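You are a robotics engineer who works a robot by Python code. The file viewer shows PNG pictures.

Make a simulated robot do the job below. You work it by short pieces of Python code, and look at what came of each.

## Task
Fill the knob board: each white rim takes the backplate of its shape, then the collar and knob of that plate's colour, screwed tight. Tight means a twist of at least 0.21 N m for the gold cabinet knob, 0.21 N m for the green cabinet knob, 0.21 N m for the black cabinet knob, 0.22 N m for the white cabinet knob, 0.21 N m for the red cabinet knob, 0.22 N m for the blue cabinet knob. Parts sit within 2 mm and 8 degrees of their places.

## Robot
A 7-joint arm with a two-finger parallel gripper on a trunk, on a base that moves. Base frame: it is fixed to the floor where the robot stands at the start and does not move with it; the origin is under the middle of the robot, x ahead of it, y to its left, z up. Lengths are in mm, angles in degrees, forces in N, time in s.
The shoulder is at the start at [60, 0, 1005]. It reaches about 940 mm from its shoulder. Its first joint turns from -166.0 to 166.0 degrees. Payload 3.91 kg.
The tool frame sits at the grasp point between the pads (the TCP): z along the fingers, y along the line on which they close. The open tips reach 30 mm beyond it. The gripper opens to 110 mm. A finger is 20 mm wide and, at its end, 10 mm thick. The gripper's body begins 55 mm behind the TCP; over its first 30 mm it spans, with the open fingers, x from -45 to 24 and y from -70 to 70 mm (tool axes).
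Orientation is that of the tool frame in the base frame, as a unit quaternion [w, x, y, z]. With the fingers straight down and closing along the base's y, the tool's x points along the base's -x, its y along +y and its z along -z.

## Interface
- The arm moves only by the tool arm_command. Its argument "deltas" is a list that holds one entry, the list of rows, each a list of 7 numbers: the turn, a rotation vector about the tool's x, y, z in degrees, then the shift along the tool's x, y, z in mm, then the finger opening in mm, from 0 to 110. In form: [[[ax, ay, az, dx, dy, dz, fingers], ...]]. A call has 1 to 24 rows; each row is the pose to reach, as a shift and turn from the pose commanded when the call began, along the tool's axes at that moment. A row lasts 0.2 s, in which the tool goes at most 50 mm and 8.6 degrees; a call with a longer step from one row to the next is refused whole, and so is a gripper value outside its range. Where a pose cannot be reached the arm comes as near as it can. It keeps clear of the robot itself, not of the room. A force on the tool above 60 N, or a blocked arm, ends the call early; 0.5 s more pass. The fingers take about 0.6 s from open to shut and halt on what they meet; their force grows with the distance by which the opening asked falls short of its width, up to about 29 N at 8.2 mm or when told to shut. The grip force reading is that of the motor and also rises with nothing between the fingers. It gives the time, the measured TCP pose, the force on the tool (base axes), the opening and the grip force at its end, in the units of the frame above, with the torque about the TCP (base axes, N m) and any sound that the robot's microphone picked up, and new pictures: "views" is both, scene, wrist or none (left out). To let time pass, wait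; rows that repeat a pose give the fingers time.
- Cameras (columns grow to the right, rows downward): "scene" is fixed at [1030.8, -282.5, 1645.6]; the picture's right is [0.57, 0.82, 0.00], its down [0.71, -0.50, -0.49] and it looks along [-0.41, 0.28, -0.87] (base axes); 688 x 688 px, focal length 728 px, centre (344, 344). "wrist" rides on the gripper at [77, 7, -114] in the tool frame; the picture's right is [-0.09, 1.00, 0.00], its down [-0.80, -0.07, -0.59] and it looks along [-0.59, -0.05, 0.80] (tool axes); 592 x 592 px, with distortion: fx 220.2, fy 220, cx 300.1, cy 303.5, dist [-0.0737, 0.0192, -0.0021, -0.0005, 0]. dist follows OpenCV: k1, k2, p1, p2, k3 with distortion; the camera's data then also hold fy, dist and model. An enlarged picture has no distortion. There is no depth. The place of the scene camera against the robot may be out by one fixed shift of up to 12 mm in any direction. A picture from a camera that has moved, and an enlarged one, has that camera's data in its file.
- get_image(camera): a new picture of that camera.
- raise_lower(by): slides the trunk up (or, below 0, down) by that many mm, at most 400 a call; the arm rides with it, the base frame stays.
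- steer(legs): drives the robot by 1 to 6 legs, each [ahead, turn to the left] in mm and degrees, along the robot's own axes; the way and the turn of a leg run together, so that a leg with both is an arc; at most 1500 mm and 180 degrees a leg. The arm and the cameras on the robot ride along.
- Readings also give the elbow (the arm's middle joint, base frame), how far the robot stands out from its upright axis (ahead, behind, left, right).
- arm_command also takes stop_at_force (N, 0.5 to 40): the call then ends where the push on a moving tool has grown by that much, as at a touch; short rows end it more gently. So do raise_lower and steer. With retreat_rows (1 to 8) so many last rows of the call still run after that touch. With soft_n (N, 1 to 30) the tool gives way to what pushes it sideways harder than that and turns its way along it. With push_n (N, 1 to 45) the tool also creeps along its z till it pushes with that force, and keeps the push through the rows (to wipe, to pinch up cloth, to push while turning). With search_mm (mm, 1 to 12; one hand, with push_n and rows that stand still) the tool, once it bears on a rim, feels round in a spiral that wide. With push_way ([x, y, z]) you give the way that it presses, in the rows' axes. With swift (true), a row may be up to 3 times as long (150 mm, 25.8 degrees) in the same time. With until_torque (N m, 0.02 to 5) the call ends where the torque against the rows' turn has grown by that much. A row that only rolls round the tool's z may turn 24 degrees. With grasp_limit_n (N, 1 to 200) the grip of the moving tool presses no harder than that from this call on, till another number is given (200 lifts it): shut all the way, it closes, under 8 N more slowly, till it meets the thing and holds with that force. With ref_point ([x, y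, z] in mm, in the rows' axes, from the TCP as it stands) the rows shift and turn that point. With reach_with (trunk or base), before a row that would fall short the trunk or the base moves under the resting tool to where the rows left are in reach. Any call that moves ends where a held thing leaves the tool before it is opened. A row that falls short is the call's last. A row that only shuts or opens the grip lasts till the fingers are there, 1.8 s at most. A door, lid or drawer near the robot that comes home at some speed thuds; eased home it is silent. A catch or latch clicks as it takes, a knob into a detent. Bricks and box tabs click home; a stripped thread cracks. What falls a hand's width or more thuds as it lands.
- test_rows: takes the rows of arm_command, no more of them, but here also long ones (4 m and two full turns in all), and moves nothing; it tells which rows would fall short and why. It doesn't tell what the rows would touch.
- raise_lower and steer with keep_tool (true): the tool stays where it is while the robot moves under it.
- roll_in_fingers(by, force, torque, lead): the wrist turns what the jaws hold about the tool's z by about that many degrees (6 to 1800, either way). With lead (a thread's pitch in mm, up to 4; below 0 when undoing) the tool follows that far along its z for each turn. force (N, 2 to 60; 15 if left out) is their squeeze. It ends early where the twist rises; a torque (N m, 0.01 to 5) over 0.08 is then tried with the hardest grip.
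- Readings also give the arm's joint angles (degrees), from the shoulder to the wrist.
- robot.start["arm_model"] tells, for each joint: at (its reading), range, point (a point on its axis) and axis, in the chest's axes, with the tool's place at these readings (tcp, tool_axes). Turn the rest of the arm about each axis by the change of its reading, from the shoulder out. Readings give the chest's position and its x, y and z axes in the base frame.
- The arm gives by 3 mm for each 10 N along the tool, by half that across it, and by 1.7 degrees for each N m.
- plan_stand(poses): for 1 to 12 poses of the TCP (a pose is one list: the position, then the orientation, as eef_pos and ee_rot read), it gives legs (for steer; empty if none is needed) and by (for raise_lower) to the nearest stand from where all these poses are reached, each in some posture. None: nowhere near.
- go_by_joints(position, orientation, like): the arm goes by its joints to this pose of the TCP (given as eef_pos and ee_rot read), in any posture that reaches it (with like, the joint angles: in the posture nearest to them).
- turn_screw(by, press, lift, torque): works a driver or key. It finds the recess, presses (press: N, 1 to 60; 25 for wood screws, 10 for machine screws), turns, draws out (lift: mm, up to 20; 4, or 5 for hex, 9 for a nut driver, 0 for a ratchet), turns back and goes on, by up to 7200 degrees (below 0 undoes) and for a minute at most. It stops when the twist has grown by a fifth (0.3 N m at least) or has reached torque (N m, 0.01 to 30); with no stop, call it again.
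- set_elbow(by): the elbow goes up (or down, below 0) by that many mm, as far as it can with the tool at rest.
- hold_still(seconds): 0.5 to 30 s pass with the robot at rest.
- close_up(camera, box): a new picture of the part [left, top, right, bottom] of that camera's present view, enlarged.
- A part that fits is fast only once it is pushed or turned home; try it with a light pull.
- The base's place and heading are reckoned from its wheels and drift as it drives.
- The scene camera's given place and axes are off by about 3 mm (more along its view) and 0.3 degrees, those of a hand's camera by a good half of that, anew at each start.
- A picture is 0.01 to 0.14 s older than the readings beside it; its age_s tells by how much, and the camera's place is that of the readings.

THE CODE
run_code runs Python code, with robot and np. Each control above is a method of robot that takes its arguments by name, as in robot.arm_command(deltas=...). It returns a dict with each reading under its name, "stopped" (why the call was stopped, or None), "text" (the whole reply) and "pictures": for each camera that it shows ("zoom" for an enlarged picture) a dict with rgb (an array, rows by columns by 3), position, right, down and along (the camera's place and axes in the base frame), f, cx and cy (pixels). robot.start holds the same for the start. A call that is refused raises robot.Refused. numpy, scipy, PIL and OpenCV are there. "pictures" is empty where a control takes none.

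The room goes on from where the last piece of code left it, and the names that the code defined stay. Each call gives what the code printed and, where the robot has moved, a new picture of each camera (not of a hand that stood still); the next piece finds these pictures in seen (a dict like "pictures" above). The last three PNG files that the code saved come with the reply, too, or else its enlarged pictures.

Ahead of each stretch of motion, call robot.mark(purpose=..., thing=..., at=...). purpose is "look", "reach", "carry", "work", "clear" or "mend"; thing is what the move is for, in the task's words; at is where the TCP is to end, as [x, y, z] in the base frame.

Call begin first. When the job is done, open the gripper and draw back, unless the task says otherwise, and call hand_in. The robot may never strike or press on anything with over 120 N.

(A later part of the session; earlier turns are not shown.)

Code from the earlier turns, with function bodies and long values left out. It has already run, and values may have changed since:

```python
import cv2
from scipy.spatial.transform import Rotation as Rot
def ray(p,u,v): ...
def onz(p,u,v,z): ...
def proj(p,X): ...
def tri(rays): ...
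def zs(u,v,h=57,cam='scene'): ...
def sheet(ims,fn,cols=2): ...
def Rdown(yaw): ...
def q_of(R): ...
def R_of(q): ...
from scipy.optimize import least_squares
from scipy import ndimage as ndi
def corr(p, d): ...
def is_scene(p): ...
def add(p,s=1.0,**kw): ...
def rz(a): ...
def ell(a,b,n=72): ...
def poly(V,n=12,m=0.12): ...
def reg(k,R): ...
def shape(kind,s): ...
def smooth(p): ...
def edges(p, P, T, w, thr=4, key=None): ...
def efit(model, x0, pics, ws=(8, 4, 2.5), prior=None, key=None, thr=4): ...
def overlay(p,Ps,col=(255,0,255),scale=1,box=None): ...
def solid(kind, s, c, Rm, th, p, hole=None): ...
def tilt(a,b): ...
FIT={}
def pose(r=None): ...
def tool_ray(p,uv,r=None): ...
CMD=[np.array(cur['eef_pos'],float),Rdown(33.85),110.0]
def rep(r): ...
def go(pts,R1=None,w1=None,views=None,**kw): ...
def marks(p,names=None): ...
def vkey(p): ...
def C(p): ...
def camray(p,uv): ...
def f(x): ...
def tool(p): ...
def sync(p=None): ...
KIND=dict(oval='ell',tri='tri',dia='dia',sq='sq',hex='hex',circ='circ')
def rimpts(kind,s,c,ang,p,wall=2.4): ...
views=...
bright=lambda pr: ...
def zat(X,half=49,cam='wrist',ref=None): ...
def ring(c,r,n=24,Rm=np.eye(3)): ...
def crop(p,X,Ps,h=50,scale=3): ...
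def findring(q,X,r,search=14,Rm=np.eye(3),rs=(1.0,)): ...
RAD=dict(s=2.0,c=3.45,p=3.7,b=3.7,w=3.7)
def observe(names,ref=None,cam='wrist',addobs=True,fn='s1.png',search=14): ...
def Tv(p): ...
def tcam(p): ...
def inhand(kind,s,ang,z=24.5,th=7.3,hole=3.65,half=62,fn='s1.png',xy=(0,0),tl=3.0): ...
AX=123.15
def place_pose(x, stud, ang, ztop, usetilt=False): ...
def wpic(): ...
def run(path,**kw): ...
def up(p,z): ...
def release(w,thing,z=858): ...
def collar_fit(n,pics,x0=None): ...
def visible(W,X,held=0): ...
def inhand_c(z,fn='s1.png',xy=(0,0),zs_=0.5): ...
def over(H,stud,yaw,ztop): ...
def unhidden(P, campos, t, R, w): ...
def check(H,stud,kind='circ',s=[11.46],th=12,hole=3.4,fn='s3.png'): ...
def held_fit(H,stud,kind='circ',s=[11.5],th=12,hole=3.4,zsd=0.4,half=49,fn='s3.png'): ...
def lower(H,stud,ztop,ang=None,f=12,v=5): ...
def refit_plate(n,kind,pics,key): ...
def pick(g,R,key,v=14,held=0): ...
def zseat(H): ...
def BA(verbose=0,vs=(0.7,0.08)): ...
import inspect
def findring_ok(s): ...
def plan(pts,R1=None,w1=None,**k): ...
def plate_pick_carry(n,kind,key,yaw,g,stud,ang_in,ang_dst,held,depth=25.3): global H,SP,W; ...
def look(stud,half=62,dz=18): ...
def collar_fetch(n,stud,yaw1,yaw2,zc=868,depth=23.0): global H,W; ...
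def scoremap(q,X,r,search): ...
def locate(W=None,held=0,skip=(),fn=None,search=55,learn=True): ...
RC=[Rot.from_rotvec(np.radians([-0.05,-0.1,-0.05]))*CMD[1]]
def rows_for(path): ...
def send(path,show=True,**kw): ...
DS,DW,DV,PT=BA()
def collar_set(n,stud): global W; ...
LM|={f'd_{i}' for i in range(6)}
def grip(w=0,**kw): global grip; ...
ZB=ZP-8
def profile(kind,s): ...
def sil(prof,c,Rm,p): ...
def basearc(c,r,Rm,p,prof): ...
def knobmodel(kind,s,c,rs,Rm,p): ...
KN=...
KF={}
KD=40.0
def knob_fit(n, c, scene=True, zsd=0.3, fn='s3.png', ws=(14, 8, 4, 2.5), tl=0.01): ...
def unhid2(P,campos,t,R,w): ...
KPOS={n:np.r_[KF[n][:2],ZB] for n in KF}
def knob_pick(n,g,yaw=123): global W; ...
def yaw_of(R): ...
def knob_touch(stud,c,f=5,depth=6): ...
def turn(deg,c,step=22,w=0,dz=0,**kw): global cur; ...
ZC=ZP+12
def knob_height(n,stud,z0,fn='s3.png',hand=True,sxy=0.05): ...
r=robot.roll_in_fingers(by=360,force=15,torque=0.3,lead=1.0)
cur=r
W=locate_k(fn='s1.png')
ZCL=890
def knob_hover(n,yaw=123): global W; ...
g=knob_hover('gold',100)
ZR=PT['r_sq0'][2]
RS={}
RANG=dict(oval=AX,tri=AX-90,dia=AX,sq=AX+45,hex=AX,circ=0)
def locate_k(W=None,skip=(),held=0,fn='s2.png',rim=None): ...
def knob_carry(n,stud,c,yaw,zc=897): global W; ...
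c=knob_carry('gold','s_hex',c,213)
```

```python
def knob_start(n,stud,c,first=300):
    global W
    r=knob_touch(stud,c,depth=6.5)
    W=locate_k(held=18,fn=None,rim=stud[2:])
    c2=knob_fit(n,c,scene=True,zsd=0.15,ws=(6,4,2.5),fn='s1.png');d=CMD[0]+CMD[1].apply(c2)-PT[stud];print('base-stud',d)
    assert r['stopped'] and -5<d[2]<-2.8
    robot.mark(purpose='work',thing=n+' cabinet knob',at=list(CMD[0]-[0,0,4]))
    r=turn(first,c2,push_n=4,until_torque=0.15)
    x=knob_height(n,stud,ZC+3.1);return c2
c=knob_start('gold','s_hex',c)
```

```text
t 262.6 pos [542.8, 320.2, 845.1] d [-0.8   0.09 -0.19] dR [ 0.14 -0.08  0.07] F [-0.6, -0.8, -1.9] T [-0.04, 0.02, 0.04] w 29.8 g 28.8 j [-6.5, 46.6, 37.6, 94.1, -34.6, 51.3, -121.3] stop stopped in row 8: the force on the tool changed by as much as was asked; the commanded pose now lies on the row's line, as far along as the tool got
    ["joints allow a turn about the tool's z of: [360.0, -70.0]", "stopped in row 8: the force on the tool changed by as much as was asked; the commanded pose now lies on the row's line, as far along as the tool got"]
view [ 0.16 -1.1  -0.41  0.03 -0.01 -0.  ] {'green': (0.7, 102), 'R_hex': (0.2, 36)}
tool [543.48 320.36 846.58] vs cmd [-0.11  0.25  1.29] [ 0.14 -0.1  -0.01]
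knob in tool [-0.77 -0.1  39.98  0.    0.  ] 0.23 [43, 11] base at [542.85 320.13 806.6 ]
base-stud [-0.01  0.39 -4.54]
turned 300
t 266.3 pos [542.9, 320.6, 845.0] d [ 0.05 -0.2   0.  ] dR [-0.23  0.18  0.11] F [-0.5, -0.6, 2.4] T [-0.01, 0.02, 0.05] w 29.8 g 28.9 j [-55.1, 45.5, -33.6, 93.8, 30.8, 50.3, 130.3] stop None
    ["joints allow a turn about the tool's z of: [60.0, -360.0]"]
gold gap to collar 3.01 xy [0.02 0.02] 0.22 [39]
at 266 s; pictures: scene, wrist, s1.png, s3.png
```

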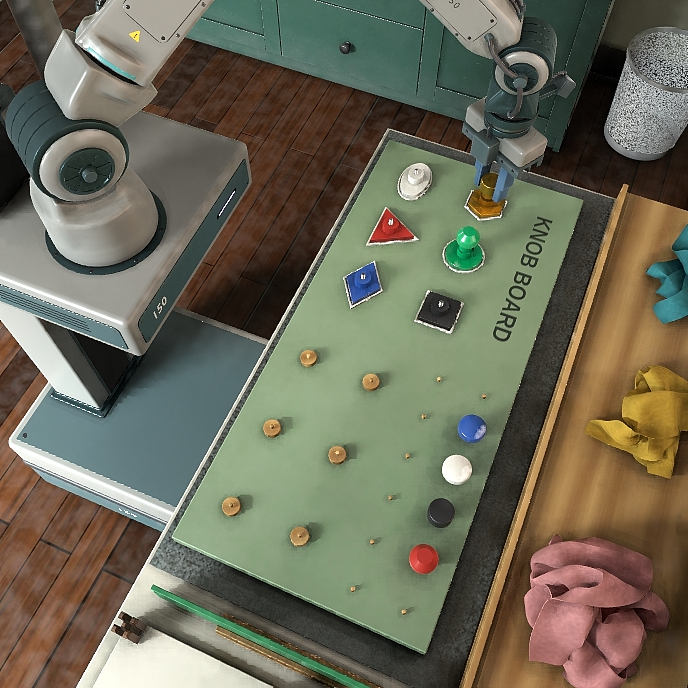

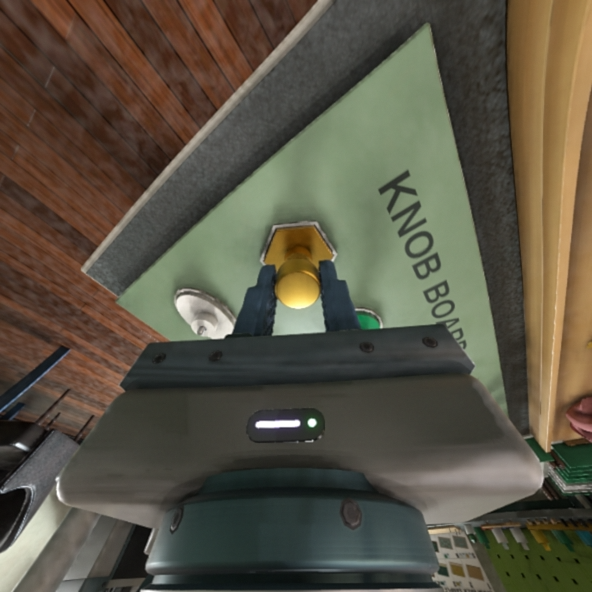

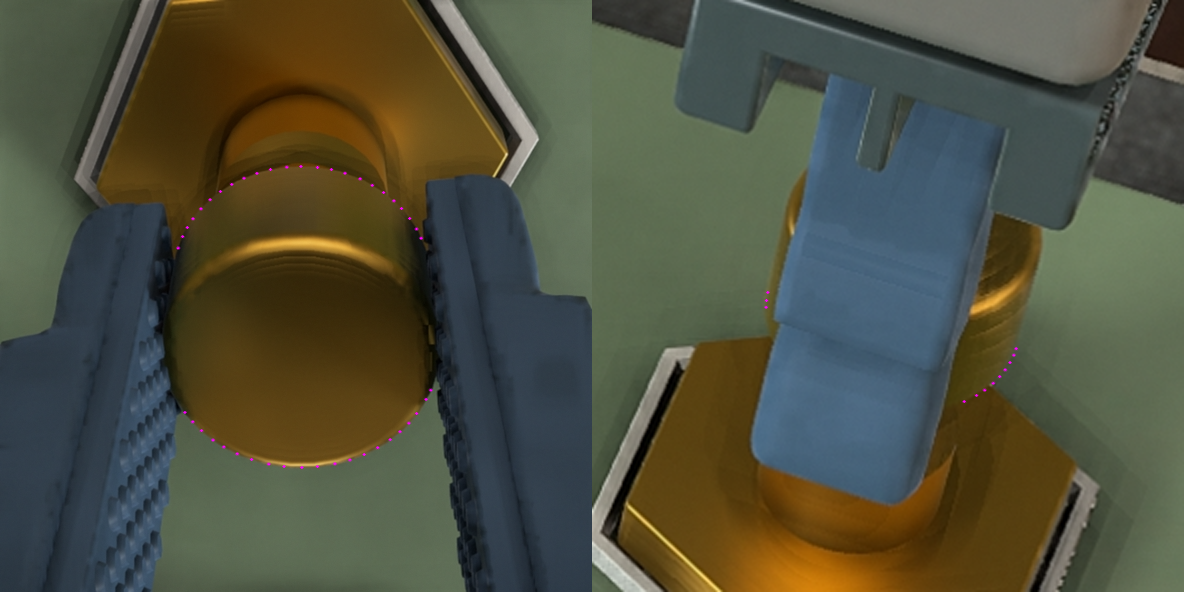

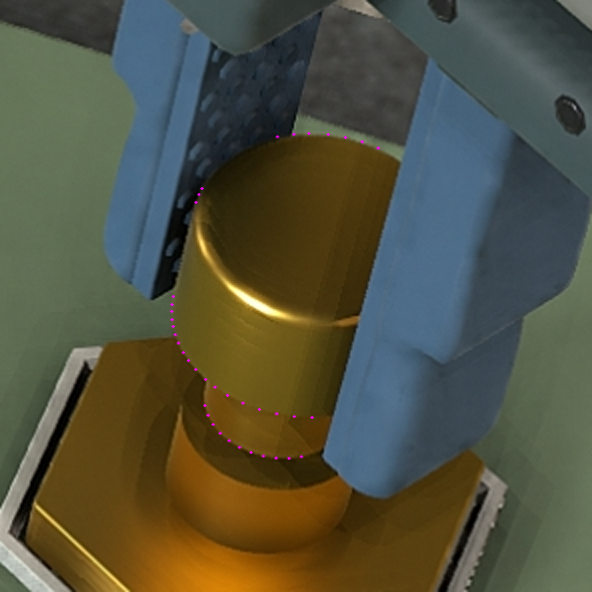

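```python
def regrip(deg,wopen,c=(0,0),step=23.5):
    global cur
    n=int(np.ceil(abs(deg)/step))+1;s=np.interp(np.arange(1,n+1),[0,1,n-1,n],[0,0.5/(n-1),1-0.5/(n-1),1])
    rows=[[0,0,0,0,0,0,wopen]]+[[0,0,float(-deg*k),float(c[0]*k),float(c[1]*k),0,wopen] for k in s]
    rows.append(rows[-1][:6]+[0])
    r=robot.arm_command(deltas=[rows]);cur=r;assert not r['stopped'],r['text']
    Rz=Rot.from_euler('z',-deg,degrees=True);CMD[0]=CMD[0]+CMD[1].apply([c[0],c[1],0]);CMD[1]=CMD[1]*Rz;RC[0]=RC[0]*Rz;CMD[2]=0
    rep(r);return r
wo=2*KF['gold'][3]+10
r=regrip(320,wo,c)
for i in range(3):
    r=turn(335,(0,0),step=23.5,dz=335/360,until_torque=0.12)
    x=knob_height('gold','s_hex',ZC+3.0-(i+1)*335/360)
    if r['stopped']: break
    r=regrip(335,wo)
```

```text
t 271.0 pos [542.0, 319.7, 843.4] d [-0.78 -0.33 -1.6 ] dR [-0.09 -0.01  0.53] F [-1.1, 0.8, 0.6] T [0.04, 0.01, 0.01] w 29.8 g 29.3 j [-2.9, 49.2, 43.7, 94.2, -40.4, 53.6, -137.7] stop None
    ["joints allow a turn about the tool's z of: [360.0, -50.0]"]
turned 335
t 274.7 pos [542.8, 318.8, 842.2] d [ 0.02 -1.23  0.  ] dR [-0.14  0.1   0.33] F [0.4, -0.5, 1.5] T [0.03, 0.0, 0.03] w 29.8 g 28.6 j [-57.1, 46.6, -36.6, 94.2, 33.9, 50.8, 142.8] stop None
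    ["joints allow a turn about the tool's z of: [50.0, -360.0]"]
gold gap to collar 2.07 xy [0.04 0.03] 0.13 [28]
t 279.2 pos [542.8, 319.0, 842.2] d [ 0.02 -1.03  0.  ] dR [0.16 0.25 0.58] F [-1.8, 1.2, 0.6] T [-0.11, -0.1, 0.04] w 29.9 g 28.6 j [-2.6, 49.3, 43.9, 94.3, -40.7, 53.3, -137.6] stop None
    ["joints allow a turn about the tool's z of: [360.0, -50.0]"]
turned 335
t 282.8 pos [542.1, 319.9, 841.0] d [-0.68 -0.13  0.  ] dR [0.03 0.24 0.26] F [1.1, 1.9, -0.2] T [0.13, -0.16, -0.03] w 29.8 g 29.3 j [-56.8, 46.6, -36.3, 94.3, 34.0, 50.4, 142.6] stop None
    ["joints allow a turn about the tool's z of: [50.0, -360.0]"]
gold gap to collar 1.09 xy [0.07 0.03] 0.24 [34]
t 287.3 pos [541.9, 319.7, 841.3] d [-0.88 -0.33  0.3 ] dR [-0.15 -0.16  0.42] F [-0.5, 0.5, -0.6] T [-0.03, -0.01, 0.03] w 29.8 g 28.9 j [-3.3, 49.0, 43.1, 94.3, -40.2, 53.2, -137.8] stop None
    ["joints allow a turn about the tool's z of: [360.0, -50.0]"]
turned 335
t 290.9 pos [542.2, 319.6, 840.5] d [-0.58 -0.43  0.  ] dR [0.11 0.15 0.1 ] F [0.7, -1.3, -0.1] T [0.04, -0.15, -0.01] w 29.8 g 29.4 j [-56.4, 46.4, -35.6, 94.3, 33.5, 50.3, 143.2] stop None
    ["joints allow a turn about the tool's z of: [50.0, -360.0]"]
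gold gap to collar 0.17 xy [0.03 0.03] 0.11 [32]
t 295.7 pos [542.0, 319.8, 840.7] d [-0.78 -0.23  0.2 ] dR [-0.25  0.3   0.42] F [0.5, -0.5, 0.0] T [0.09, 0.12, -0.03] w 29.8 g 28.8 j [-3.0, 49.4, 43.5, 94.1, -40.3, 53.4, -137.8] stop None
    ["joints allow a turn about the tool's z of: [360.0, -50.0]"]
at 296 s; pictures: scene, wrist, s3.png
```

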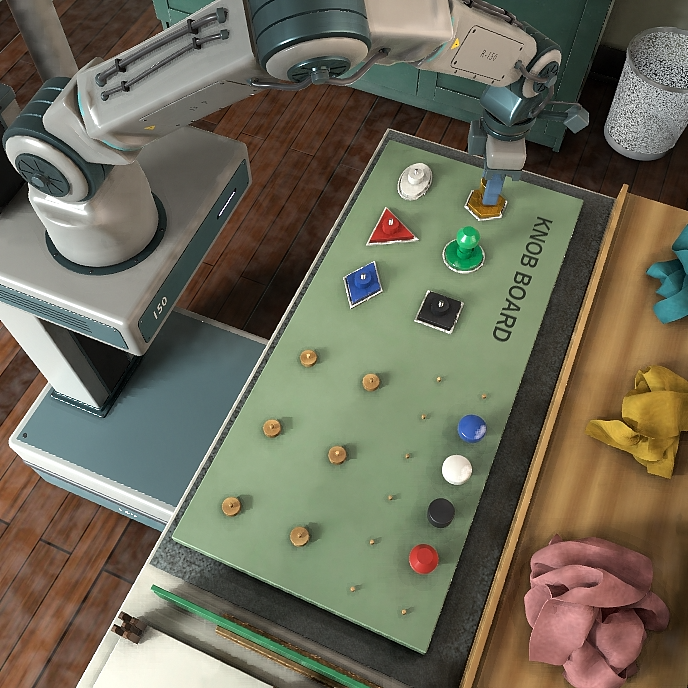

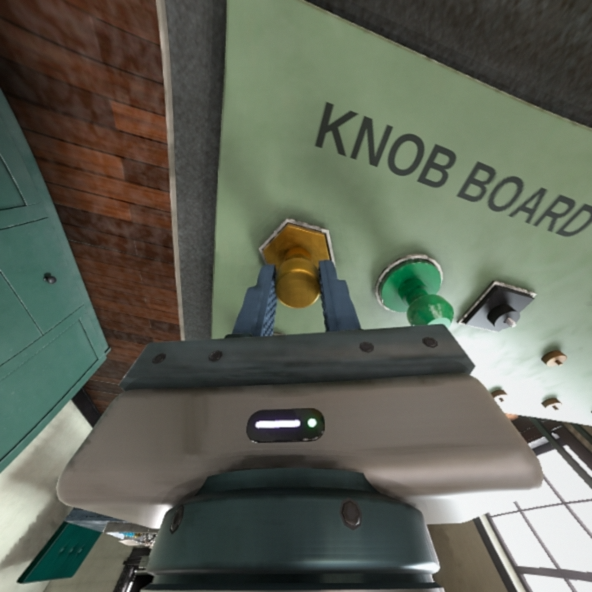

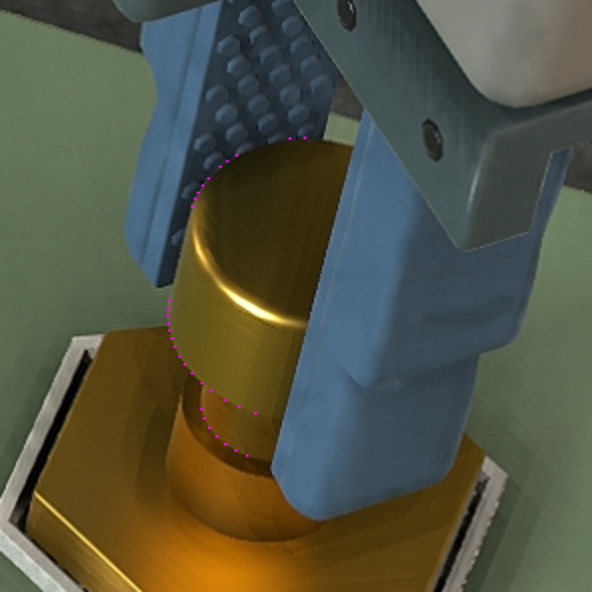

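```python
r=turn(184,(0,0),step=8,dz=0.4,until_torque=0.15)
x=knob_height('gold','s_hex',ZC-0.1)
```

```text
turned 141.4
t 300.1 pos [542.6, 320.6, 840.8] d [-0.18  0.57  0.  ] dR [ 0.1  -0.14  0.42] F [-0.1, 0.1, 1.2] T [0.0, 0.11, -0.15] w 29.8 g 28.4 j [-24.7, 41.4, 10.5, 94.3, -9.9, 45.0, -18.2] stop stopped in row 19: the torque grew by the amount asked; the commanded pose is now the measured one
    ["joints allow a turn about the tool's z of: [240.0, -190.0]", 'stopped in row 19: the torque grew by the amount asked; the commanded pose is now the measured one']
gold gap to collar -0.22 xy [0.02 0.02] 0.17 [39]
at 300 s; pictures: scene, wrist, s3.png
```

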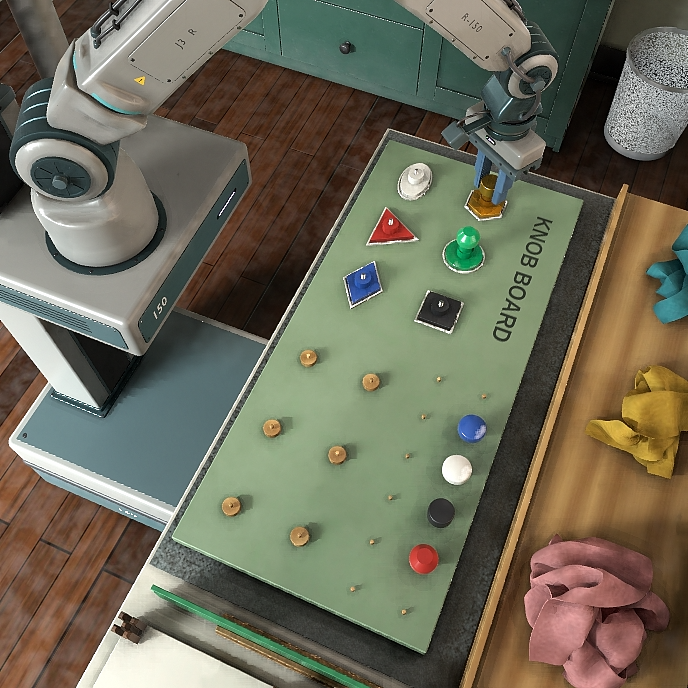

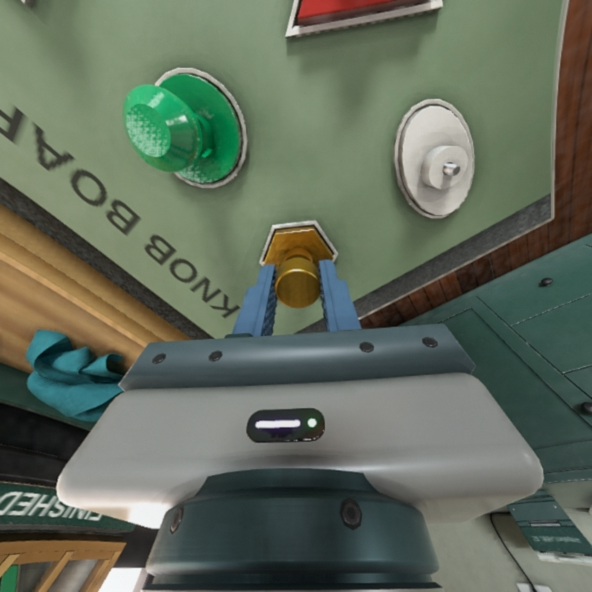

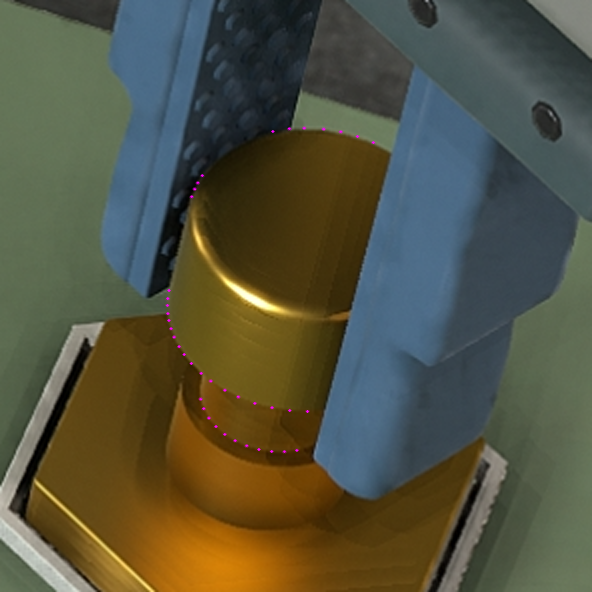

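```python
def nudge(deg,n=1):
    global cur
    r=robot.arm_command(deltas=[[[0,0,float(deg*(k+1)/n),0,0,0,0] for k in range(n)]],until_torque=0.6);cur=r
    Rz=Rot.from_euler('z',deg,degrees=True);CMD[1]=CMD[1]*Rz;RC[0]=RC[0]*Rz
    print('t',r['time'],'+',deg,'yaw',round(yaw_of(R_of(r['ee_rot'])),2),'T',r['ft_torque'],'F',r['contact_force'],r['stopped'],[l for l in r['text'].split('\n') if 'sound' in l or 'heard' in l]);return r
print(yaw_of(R_of(cur['ee_rot'])))
for i in range(8):
    r=nudge(3)
    if r['ft_torque'][2]>=0.28 or r['stopped']: break
```

```text
91.78326714395398
t 300.6 + 3 yaw 89.68 T [-0.1, 0.04, 0.15] F [-1.2, 1.4, 0.2] None []
t 301.1 + 3 yaw 86.44 T [-0.09, 0.08, 0.19] F [-0.2, -0.1, 1.3] None []
t 301.6 + 3 yaw 83.35 T [0.06, -0.15, 0.25] F [-0.9, -1.1, -0.2] None []
t 302.0 + 3 yaw 81.08 T [-0.06, 0.06, 0.29] F [-1.0, 0.5, 0.6] None []
at 302 s; pictures: scene, wrist
```

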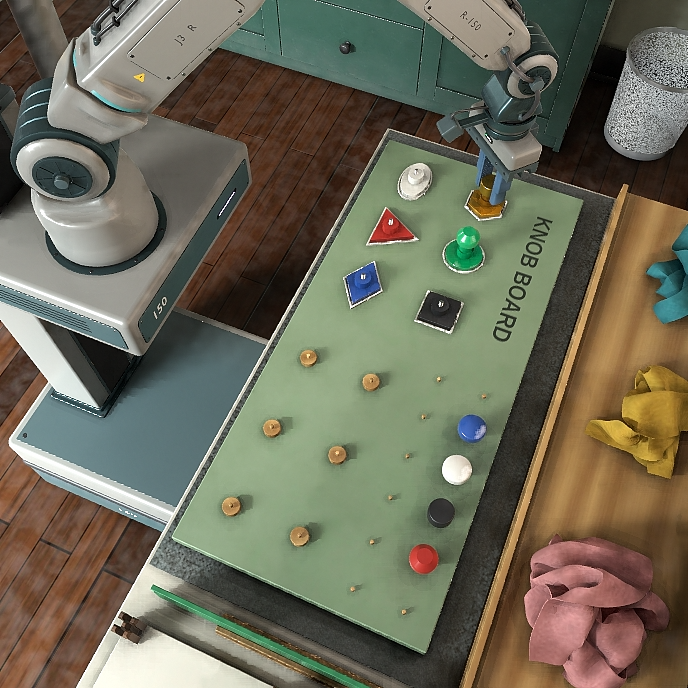

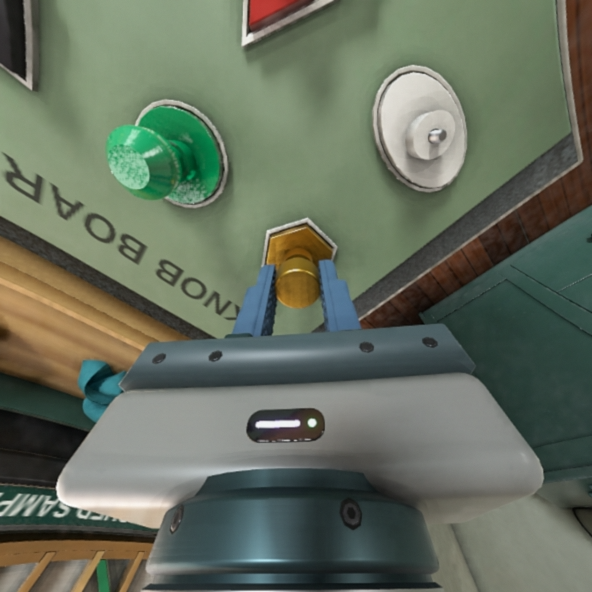

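```python
def knob_done(n,stud):
    global W
    CMD[2]=0;release(2*KF[n][3]+11,n+' cabinet knob',ZCL)
    KPOS[n]=up(PT[stud],ZC-0.2)
    CMD[1]=R_of(cur['ee_rot']);RC[0]=CMD[1];CMD[0]=up(PT[stud],cur['eef_pos'][2]+0.5)
    W=locate_k(fn=None,rim=stud[2:]);print('after release T',cur['ft_torque'],cur['width'])
knob_done('gold','s_hex')
def knob_hover(n,yaw=123):
    global W
    g=np.r_[KF[n][:2],ZB+KD];w=2*KF[n][3]+12
    robot.mark(purpose='reach',thing=n+' cabinet knob',at=list(g))
    r=go([up(CMD[0],ZCL+4),up(g,ZCL-4),up(g,ZB+38+30+8)],Rdown(yaw),w if abs(w-CMD[2])>3 else None,v=42,blend=20,rot_span=(0.15,0.95),w_span=(0.3,0.8))
    W=locate_k(fn='s2.png');return g
g=knob_hover('black',110)
```

```text
view [ 0.3  -1.32 -1.04 -0.09  0.01  0.06] {'s_oval': (0.7, 30), 'gold': (0.5, 60), 'green': (0.7, 96), 'R_hex': (0.7, 35)}
tool [542.94 320.25 841.31] vs cmd [0.08 0.51 0.21] [ 0.01  0.09 -0.01]
after release T [0.0, -0.05, 0.0] 41.6
t 306.6 pos [887.9, -33.2, 856.7] d [-0.24 -0.89 -2.41] dR [-0.09  0.07 -0.05] F [-1.2, -0.5, -0.7] T [0.0, -0.02, -0.02] w 41.6 g 0.0 j [27.3, 44.8, 12.7, 84.5, -11.3, 52.0, -87.1] stop None
    ["joints allow a turn about the tool's z of: [300.0, -110.0]"]
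view [ 1.72 -1.22  1.04 -0.01 -0.01 -0.12] {'red': (0.6, 82), 'black': (0.4, 59), 'd_5': (0.9, 29), 'white': (0.5, 30), 'd_3': (1.0, 31)}
tool [887.66 -33.35 857.85] vs cmd [-0.48 -1.04 -1.26] [-0.    0.04 -0.08]
at 307 s; pictures: scene, wrist, s2.png
```

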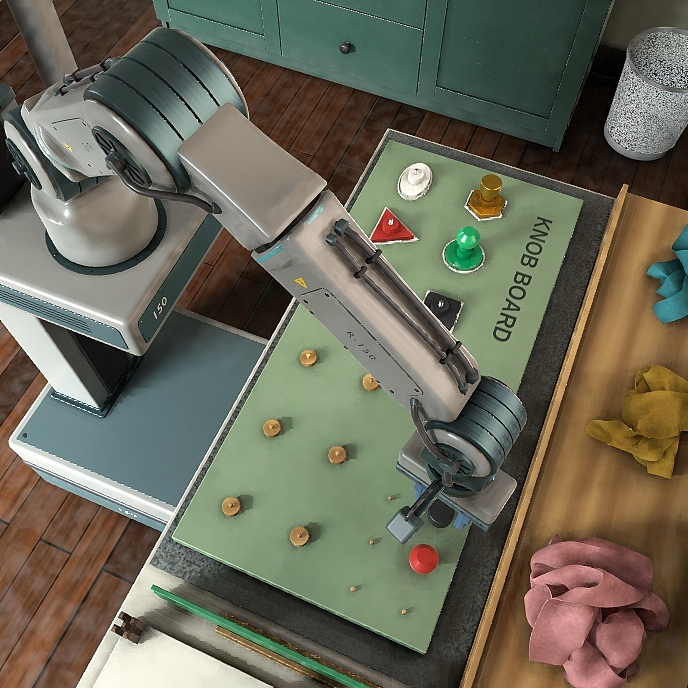

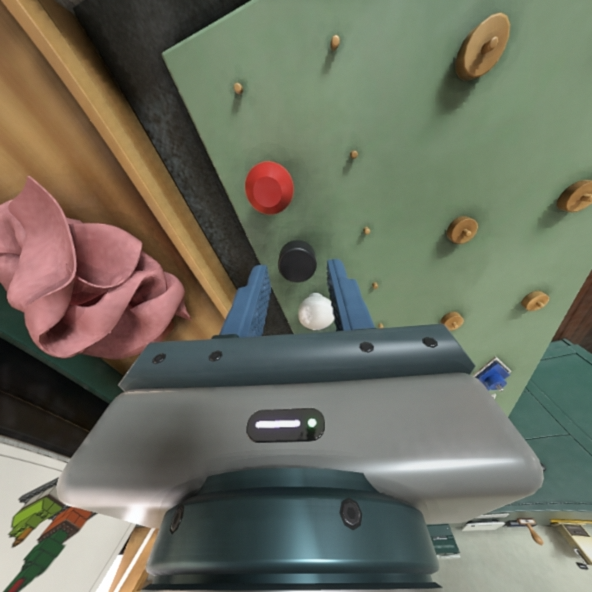

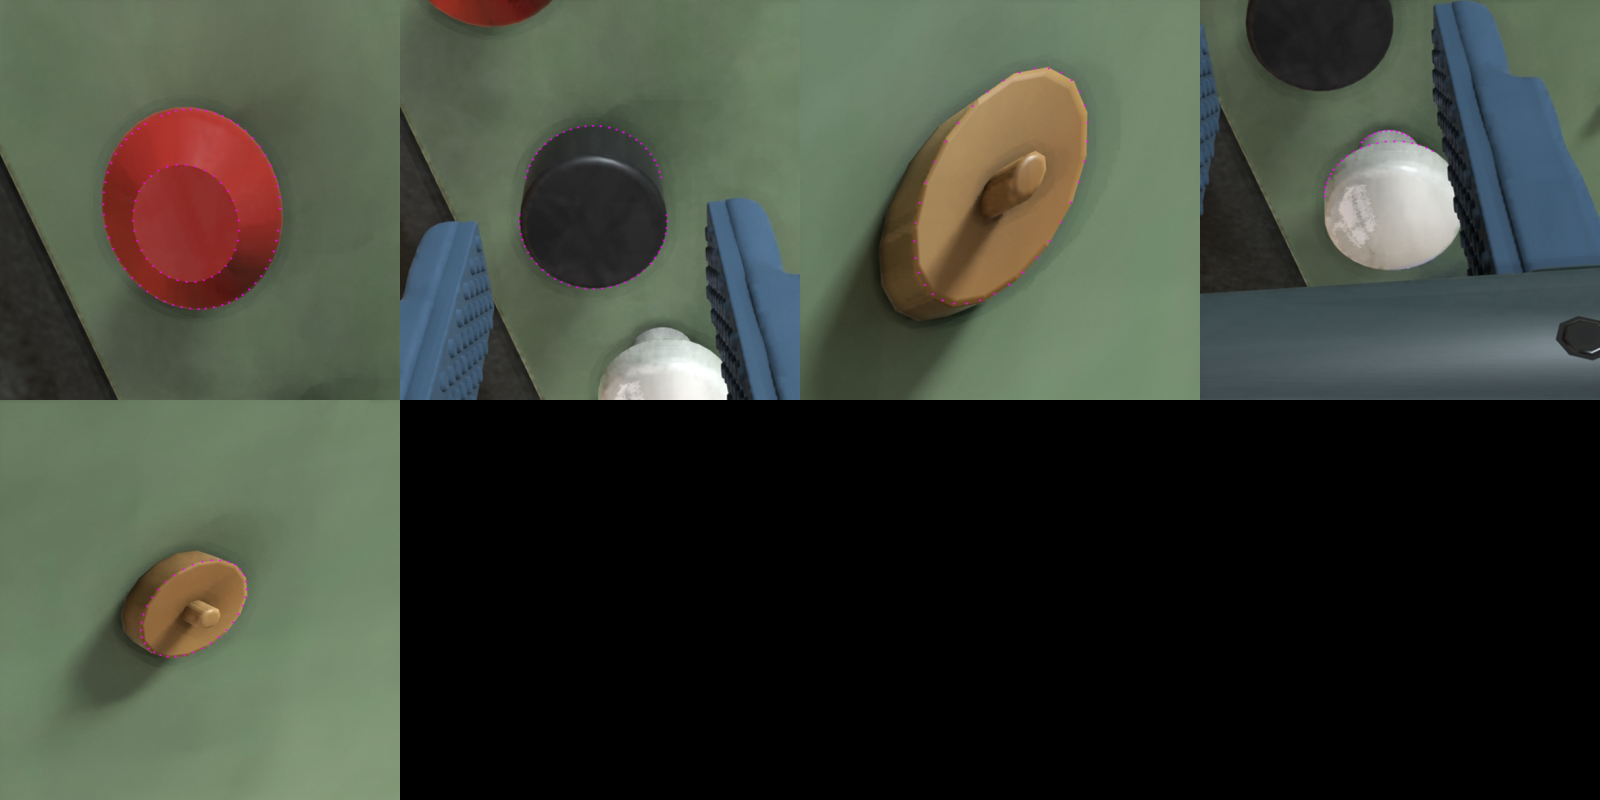

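```python
c=knob_pick('black',g,110)
c=knob_carry('black','s_sq',c,210,zc=885)
```

```text
view [-0.32  0.22 -0.38 -0.21 -0.07 -0.12] {'red': (0.5, 89), 'black': (0.7, 56), 'd_3': (1.2, 28)}
tool [887.37 -32.18 823.38] vs cmd [-0.77  0.13  0.27] [ 0.17  0.06 -0.11]
knob base in tool [ 0.51 -0.68 40.26]
t 308.3 pos [887.0, -33.3, 823.8] d [-0.37 -1.12  0.42] dR [-0.26  0.01  0.06] F [0.4, -0.3, 1.2] T [-0.02, -0.01, -0.01] w 29.8 g 29.1 j [26.8, 47.8, 12.1, 85.1, -12.0, 48.4, -86.5] stop None
    ['mean force: [0.03, -0.05, 0.0]', "joints allow a turn about the tool's z of: [310.0, -110.0]"]
knob in tool [ 0.04 -0.11 40.94  0.    0.  ] 0.26 [44] base at [887.44 -32.06 782.44]
t 312.3 pos [656.9, 143.8, 856.7] d [-0.55 -0.1   0.13] dR [-0.11 -0.03  0.02] F [1.3, 0.0, -0.5] T [0.03, 0.03, 0.0] w 29.8 g 29.8 j [19.3, 36.1, 37.8, 111.3, -31.9, 43.4, -138.9] stop None
    ["joints allow a turn about the tool's z of: [360.0, -60.0]"]
view [ 1.94  0.28  0.11 -0.01 -0.01 -0.21] {'green': (0.3, 107), 'd_1': (1.0, 31), 'R_sq': (0.5, 22)}
tool [658.24 143.34 857.43] vs cmd [ 0.79 -0.56  0.86] [ 0.07 -0.01 -0.  ]
knob in tool [-0.02 -0.15 40.92  0.    0.  ] 0.3 [35, 10] base at [658.16 143.51 816.52]
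base-stud [ 0.73 -0.5   5.38]
at 312 s; pictures: scene, wrist, s2.png, s3.png
```

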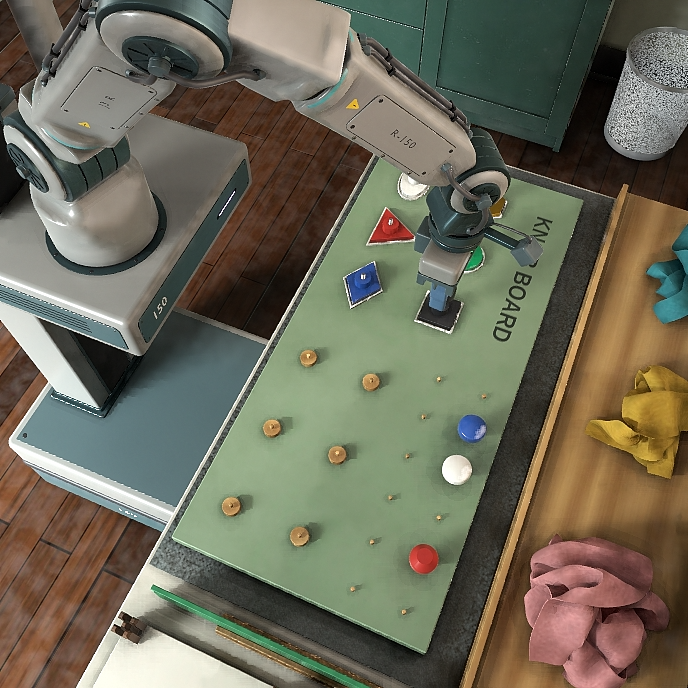

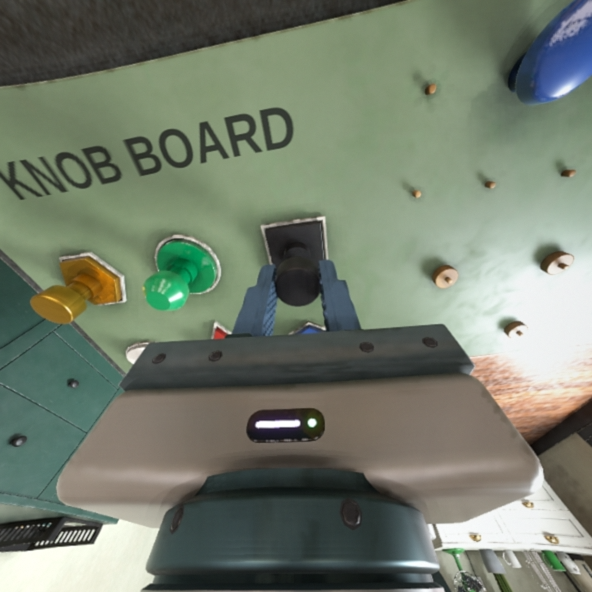

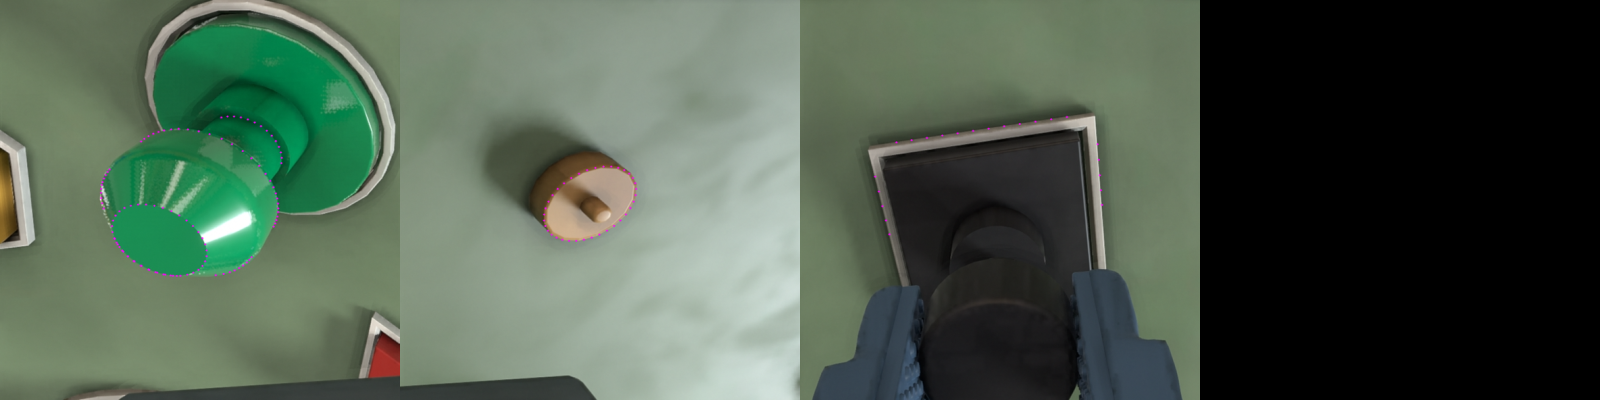

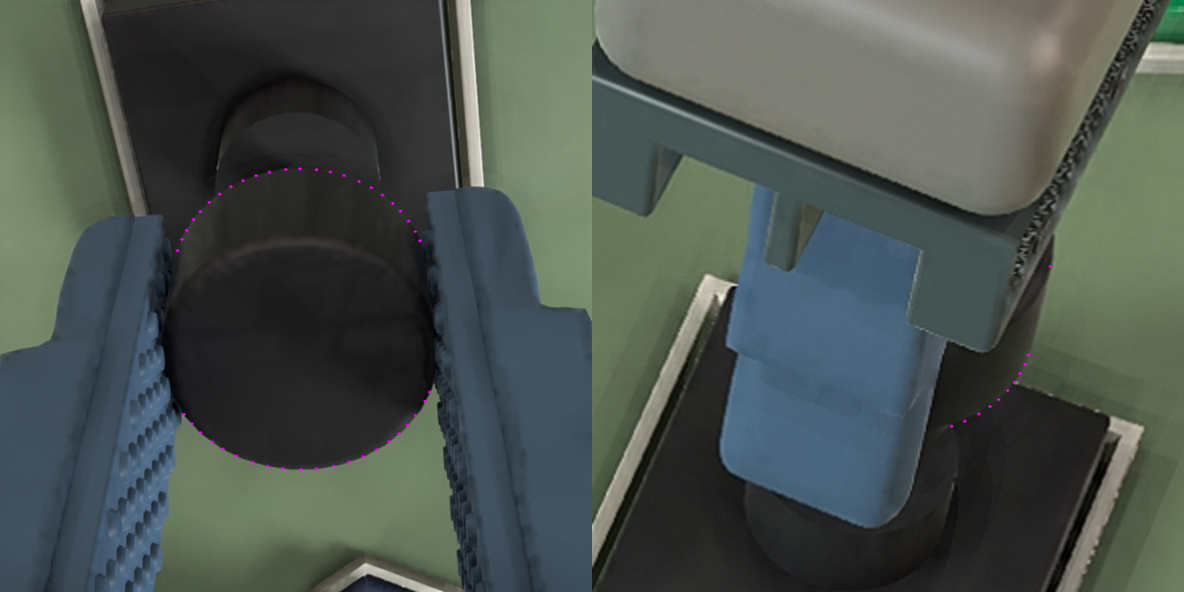

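```python
def knob_run(n,stud,c):
    wo=2*KF[n][3]+10;r=regrip(335,wo,c);tot=335
    for i in range(3):
        r=turn(335,(0,0),step=23.5,dz=335/360,until_torque=0.12);tot+=335
        x=knob_height(n,stud,ZC-0.2+(1455-tot)/360)
        if r['stopped']: return None
        if x is not None and abs(x[2]-(ZC-0.2+(1455-tot)/360))>0.45: print('gap unexpected');return None
        r=regrip(335,wo)
    return tot
c=knob_start('black','s_sq',c,335)
assert not cur['stopped']
tot=knob_run('black','s_sq',c)
```

```text
t 314.0 pos [656.7, 143.8, 845.8] d [-0.82 -0.09 -1.13] dR [-0.03  0.11 -0.09] F [-0.5, -0.1, -1.1] T [-0.01, 0.04, -0.04] w 29.9 g 29.3 j [18.5, 37.1, 37.0, 111.6, -32.8, 42.2, -138.0] stop None
    ["joints allow a turn about the tool's z of: [360.0, -60.0]"]
view [ 0.79 -0.15 -0.51  0.   -0.02 -0.12] {'green': (0.4, 104), 'd_1': (1.2, 31), 'R_sq': (0.7, 23)}
tool [657.25 143.94 847.3 ] vs cmd [-0.28  0.06  0.37] [ 0.02 -0.09 -0.04]
knob in tool [ 0.21 -0.08 40.67  0.    0.  ] 0.28 [40, 9] base at [657.45 144.13 806.64]
base-stud [ 0.02  0.12 -4.5 ]
Traceback (most recent call last):
  File "code77", line 11, in <module>
    c=knob_start('black','s_sq',c,335)
  File "code71", line 7, in knob_start
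    assert r['stopped'] and -5<d[2]<-2.8
           ^^^^^^^^^^^^^^^^^^^^^^^^^^^^^
AssertionError
at 314 s; pictures: scene, wrist, s1.png
```

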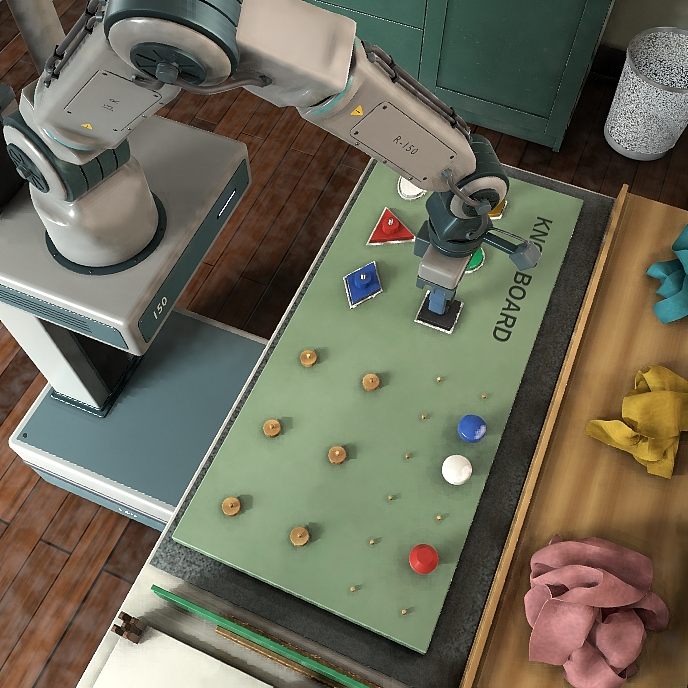

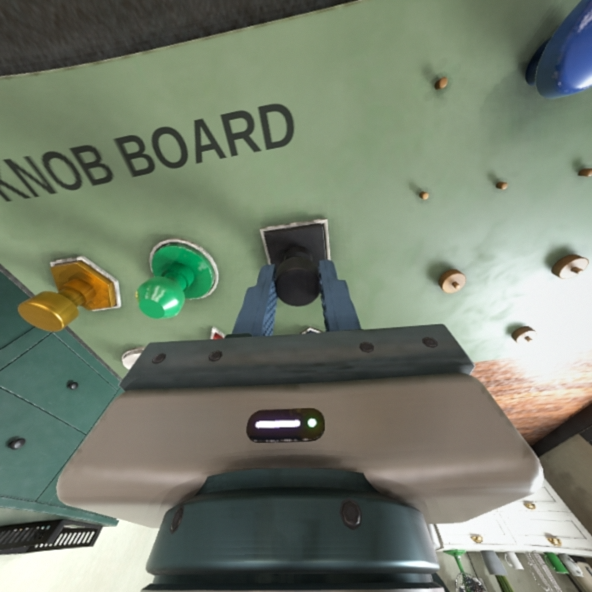

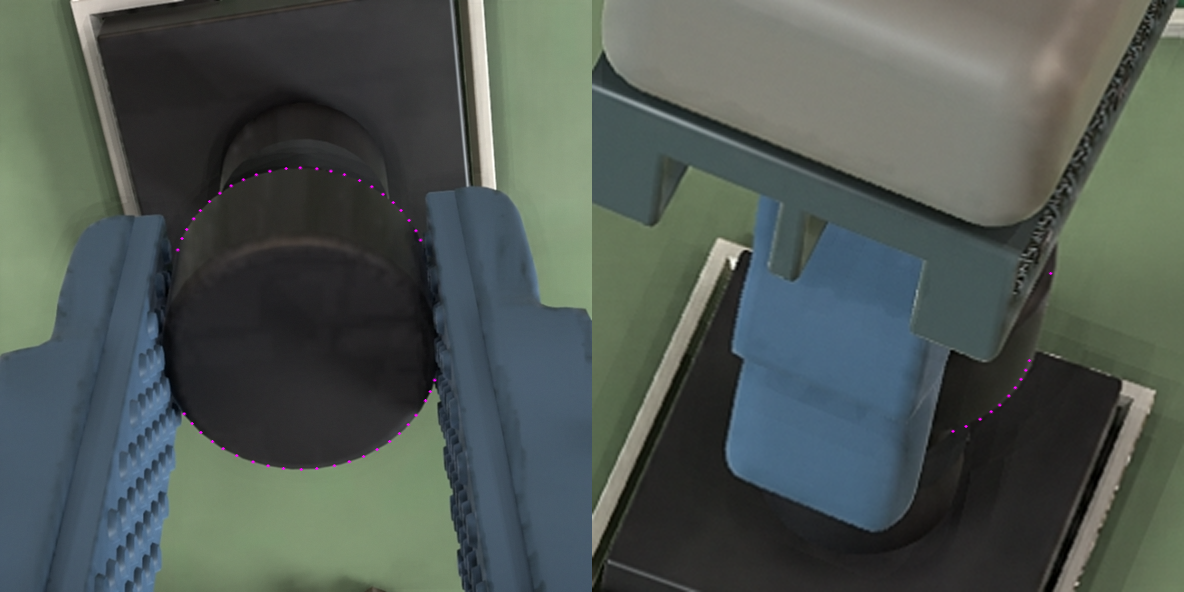

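```python
def knob_start(n,stud,c,first=335):
    global W
    r=knob_touch(stud,c,depth=6.5)
    W=locate_k(held=18,fn=None,rim=stud[2:])
    c2=knob_fit(n,c,scene=True,zsd=0.15,ws=(6,4,2.5),fn='s1.png');d=CMD[0]+CMD[1].apply(c2)-PT[stud];print('base-stud',d)
    assert -5.2<d[2]<-3
    knob_first(n,stud,c2,first);return c2
def knob_first(n,stud,c,first=335):
    robot.mark(purpose='work',thing=n+' cabinet knob',at=list(CMD[0]-[0,0,4]))
    r=turn(first,c,step=23,push_n=4,until_torque=0.15);assert not r['stopped']
    x=knob_height(n,stud,ZC+2.9);assert x is None or abs(x[2]-ZC-2.9)<0.45
c=np.array([0.21,-0.08,40.67])
knob_first('black','s_sq',c)
tot=knob_run('black','s_sq',c)
```

```text
turned 335
t 317.9 pos [656.4, 145.2, 846.5] d [-0.93  1.3   0.  ] dR [-0.17  0.14 -0.44] F [-1.5, -2.0, 1.5] T [-0.05, 0.01, 0.05] w 29.8 g 28.7 j [-44.4, 40.2, -44.6, 111.5, 39.8, 45.0, 136.2] stop None
    ["joints allow a turn about the tool's z of: [60.0, -360.0]"]
black gap to collar 2.7 xy [0. 0.] 0.09 [11]
t 322.9 pos [657.2, 144.5, 844.7] d [-0.19  0.38 -1.8 ] dR [-0.27  0.14  0.31] F [-0.5, -0.9, -0.1] T [0.01, 0.03, 0.03] w 29.9 g 29.1 j [19.7, 38.1, 38.7, 111.4, -34.8, 42.9, -136.6] stop None
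    ["joints allow a turn about the tool's z of: [360.0, -60.0]"]
turned 335
t 326.5 pos [657.2, 144.2, 842.7] d [-0.19  0.08  0.  ] dR [-0.07  0.19 -0.03] F [-1.6, -3.2, 0.3] T [0.01, 0.05, 0.01] w 29.9 g 29.0 j [-44.2, 40.5, -44.5, 111.5, 40.4, 44.8, 135.4] stop None
    ["joints allow a turn about the tool's z of: [60.0, -360.0]"]
black gap to collar 1.77 xy [-0.01 -0.01] 0.11 [8]
t 331.0 pos [657.4, 144.5, 842.6] d [ 0.01  0.38 -0.1 ] dR [-0.21 -0.08  0.31] F [1.1, -0.4, -0.4] T [-0.07, 0.01, 0.02] w 29.8 g 28.9 j [20.0, 38.4, 39.3, 111.5, -35.8, 42.9, -135.8] stop None
    ["joints allow a turn about the tool's z of: [360.0, -60.0]"]
turned 335
t 334.6 pos [657.0, 144.7, 842.2] d [-0.39  0.58  0.  ] dR [0.08 0.15 0.07] F [0.3, -1.1, 1.0] T [-0.03, 0.0, 0.05] w 29.8 g 29.2 j [-43.6, 40.2, -43.5, 111.5, 39.6, 44.3, 135.8] stop None
    ["joints allow a turn about the tool's z of: [60.0, -360.0]"]
black gap to collar 0.86 xy [-0. -0.] 0.06 [10]
t 339.2 pos [657.1, 144.5, 842.2] d [-0.29  0.38  0.  ] dR [-0.08  0.31  0.31] F [0.2, -2.0, 0.5] T [-0.08, -0.06, -0.03] w 29.8 g 28.9 j [20.1, 38.5, 39.1, 111.5, -35.3, 42.6, -136.4] stop None
    ["joints allow a turn about the tool's z of: [360.0, -60.0]"]
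turned 335
t 342.8 pos [656.9, 143.9, 841.2] d [-0.49 -0.22  0.  ] dR [0.03 0.25 0.07] F [-0.2, -1.8, 0.1] T [-0.04, 0.02, 0.03] w 29.8 g 29.0 j [-43.6, 40.3, -43.5, 111.5, 39.6, 44.4, 135.9] stop None
    ["joints allow a turn about the tool's z of: [60.0, -360.0]"]
black gap to collar -0.03 xy [-0. -0.] 0.1 [8]
t 347.3 pos [656.9, 144.0, 842.3] d [-0.49 -0.12  1.1 ] dR [-0.05  0.2   0.31] F [0.2, -0.9, 0.4] T [0.04, -0.08, 0.0] w 29.8 g 28.8 j [20.0, 38.5, 39.1, 111.5, -35.4, 42.6, -136.2] stop None
    ["joints allow a turn about the tool's z of: [360.0, -60.0]"]
at 347 s; pictures: scene, wrist, s3.png
```

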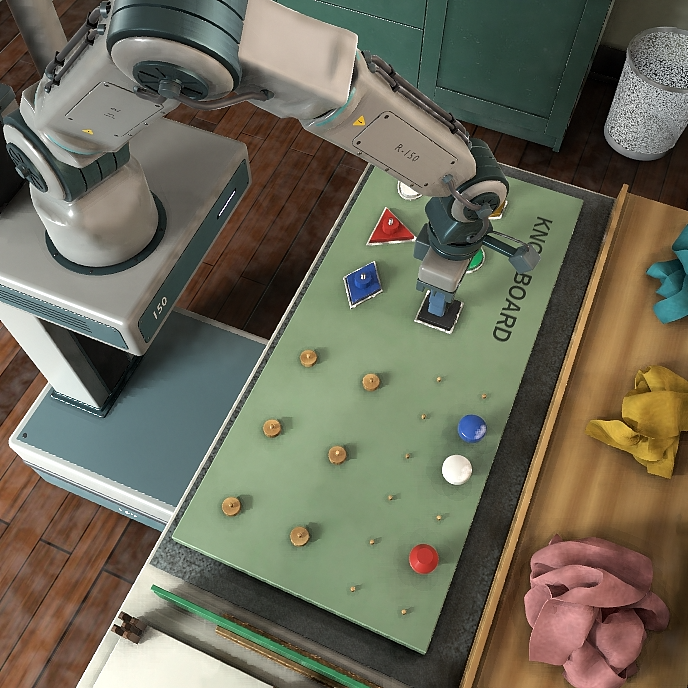

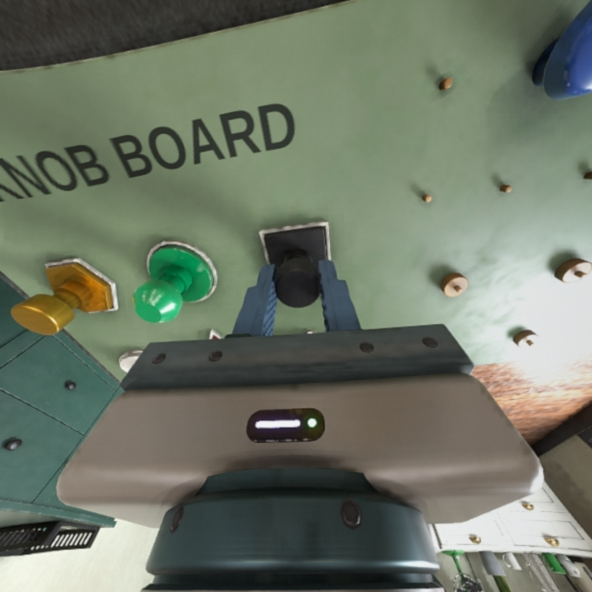

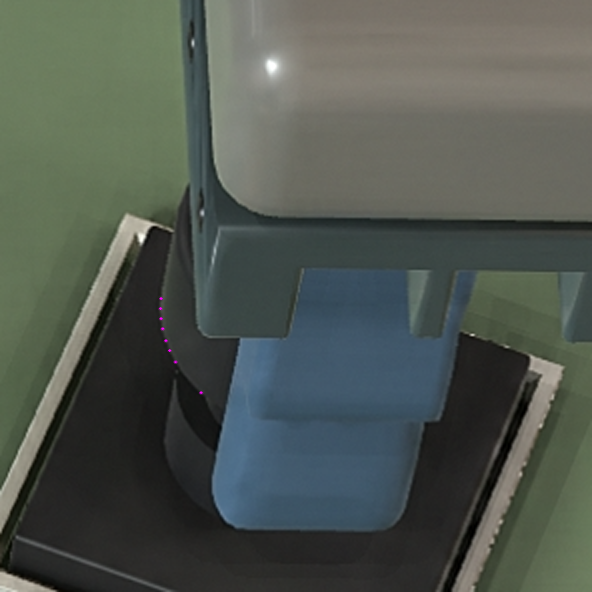

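```python
def knob_tighten(n,stud,first=106,goal=0.28):
    r=turn(first,(0,0),step=8,dz=0.3,until_torque=0.16);T=r['ft_torque'][2];k=0;hist=[]
    if r['stopped']: T=0.2
    while k<14:
        if T<0.07 and k>=2:
            r=turn(60,(0,0),step=4,until_torque=0.12);T=0.18 if r['stopped'] else r['ft_torque'][2];k+=1;continue
        r=nudge(round(float(np.clip((goal+0.015-T)/0.017,2,8)),1),2);T=r['ft_torque'][2];k+=1;hist.append(T)
        if T>=goal or r['stopped']: break
    print('twist',hist);return T
T=knob_tighten('black','s_sq')
x=knob_height('black','s_sq',ZC-0.2)
```

```text
turned 106.2
t 351.4 pos [656.8, 143.6, 842.0] d [-0.59 -0.52  0.  ] dR [-0.02  0.09  0.31] F [0.0, 0.3, 0.6] T [0.0, -0.01, 0.0] w 29.8 g 29.1 j [0.6, 32.8, 13.4, 111.7, -11.9, 36.9, -49.8] stop stopped in row 15: the torque grew by the amount asked; the commanded pose is now the measured one
    ["joints allow a turn about the tool's z of: [280.0, -160.0]", 'stopped in row 15: the torque grew by the amount asked; the commanded pose is now the measured one']
t 352.1 + 5.6 yaw 99.17 T [-0.11, 0.09, 0.2] F [0.4, -1.2, 0.0] None []
t 352.7 + 5.6 yaw 93.65 T [0.07, -0.03, 0.3] F [1.0, -0.3, -0.8] None []
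twist [0.2, 0.3]
black gap to collar -0.28 xy [-0. -0.] 0.05 [29]
at 353 s; pictures: scene, wrist, s3.png
```

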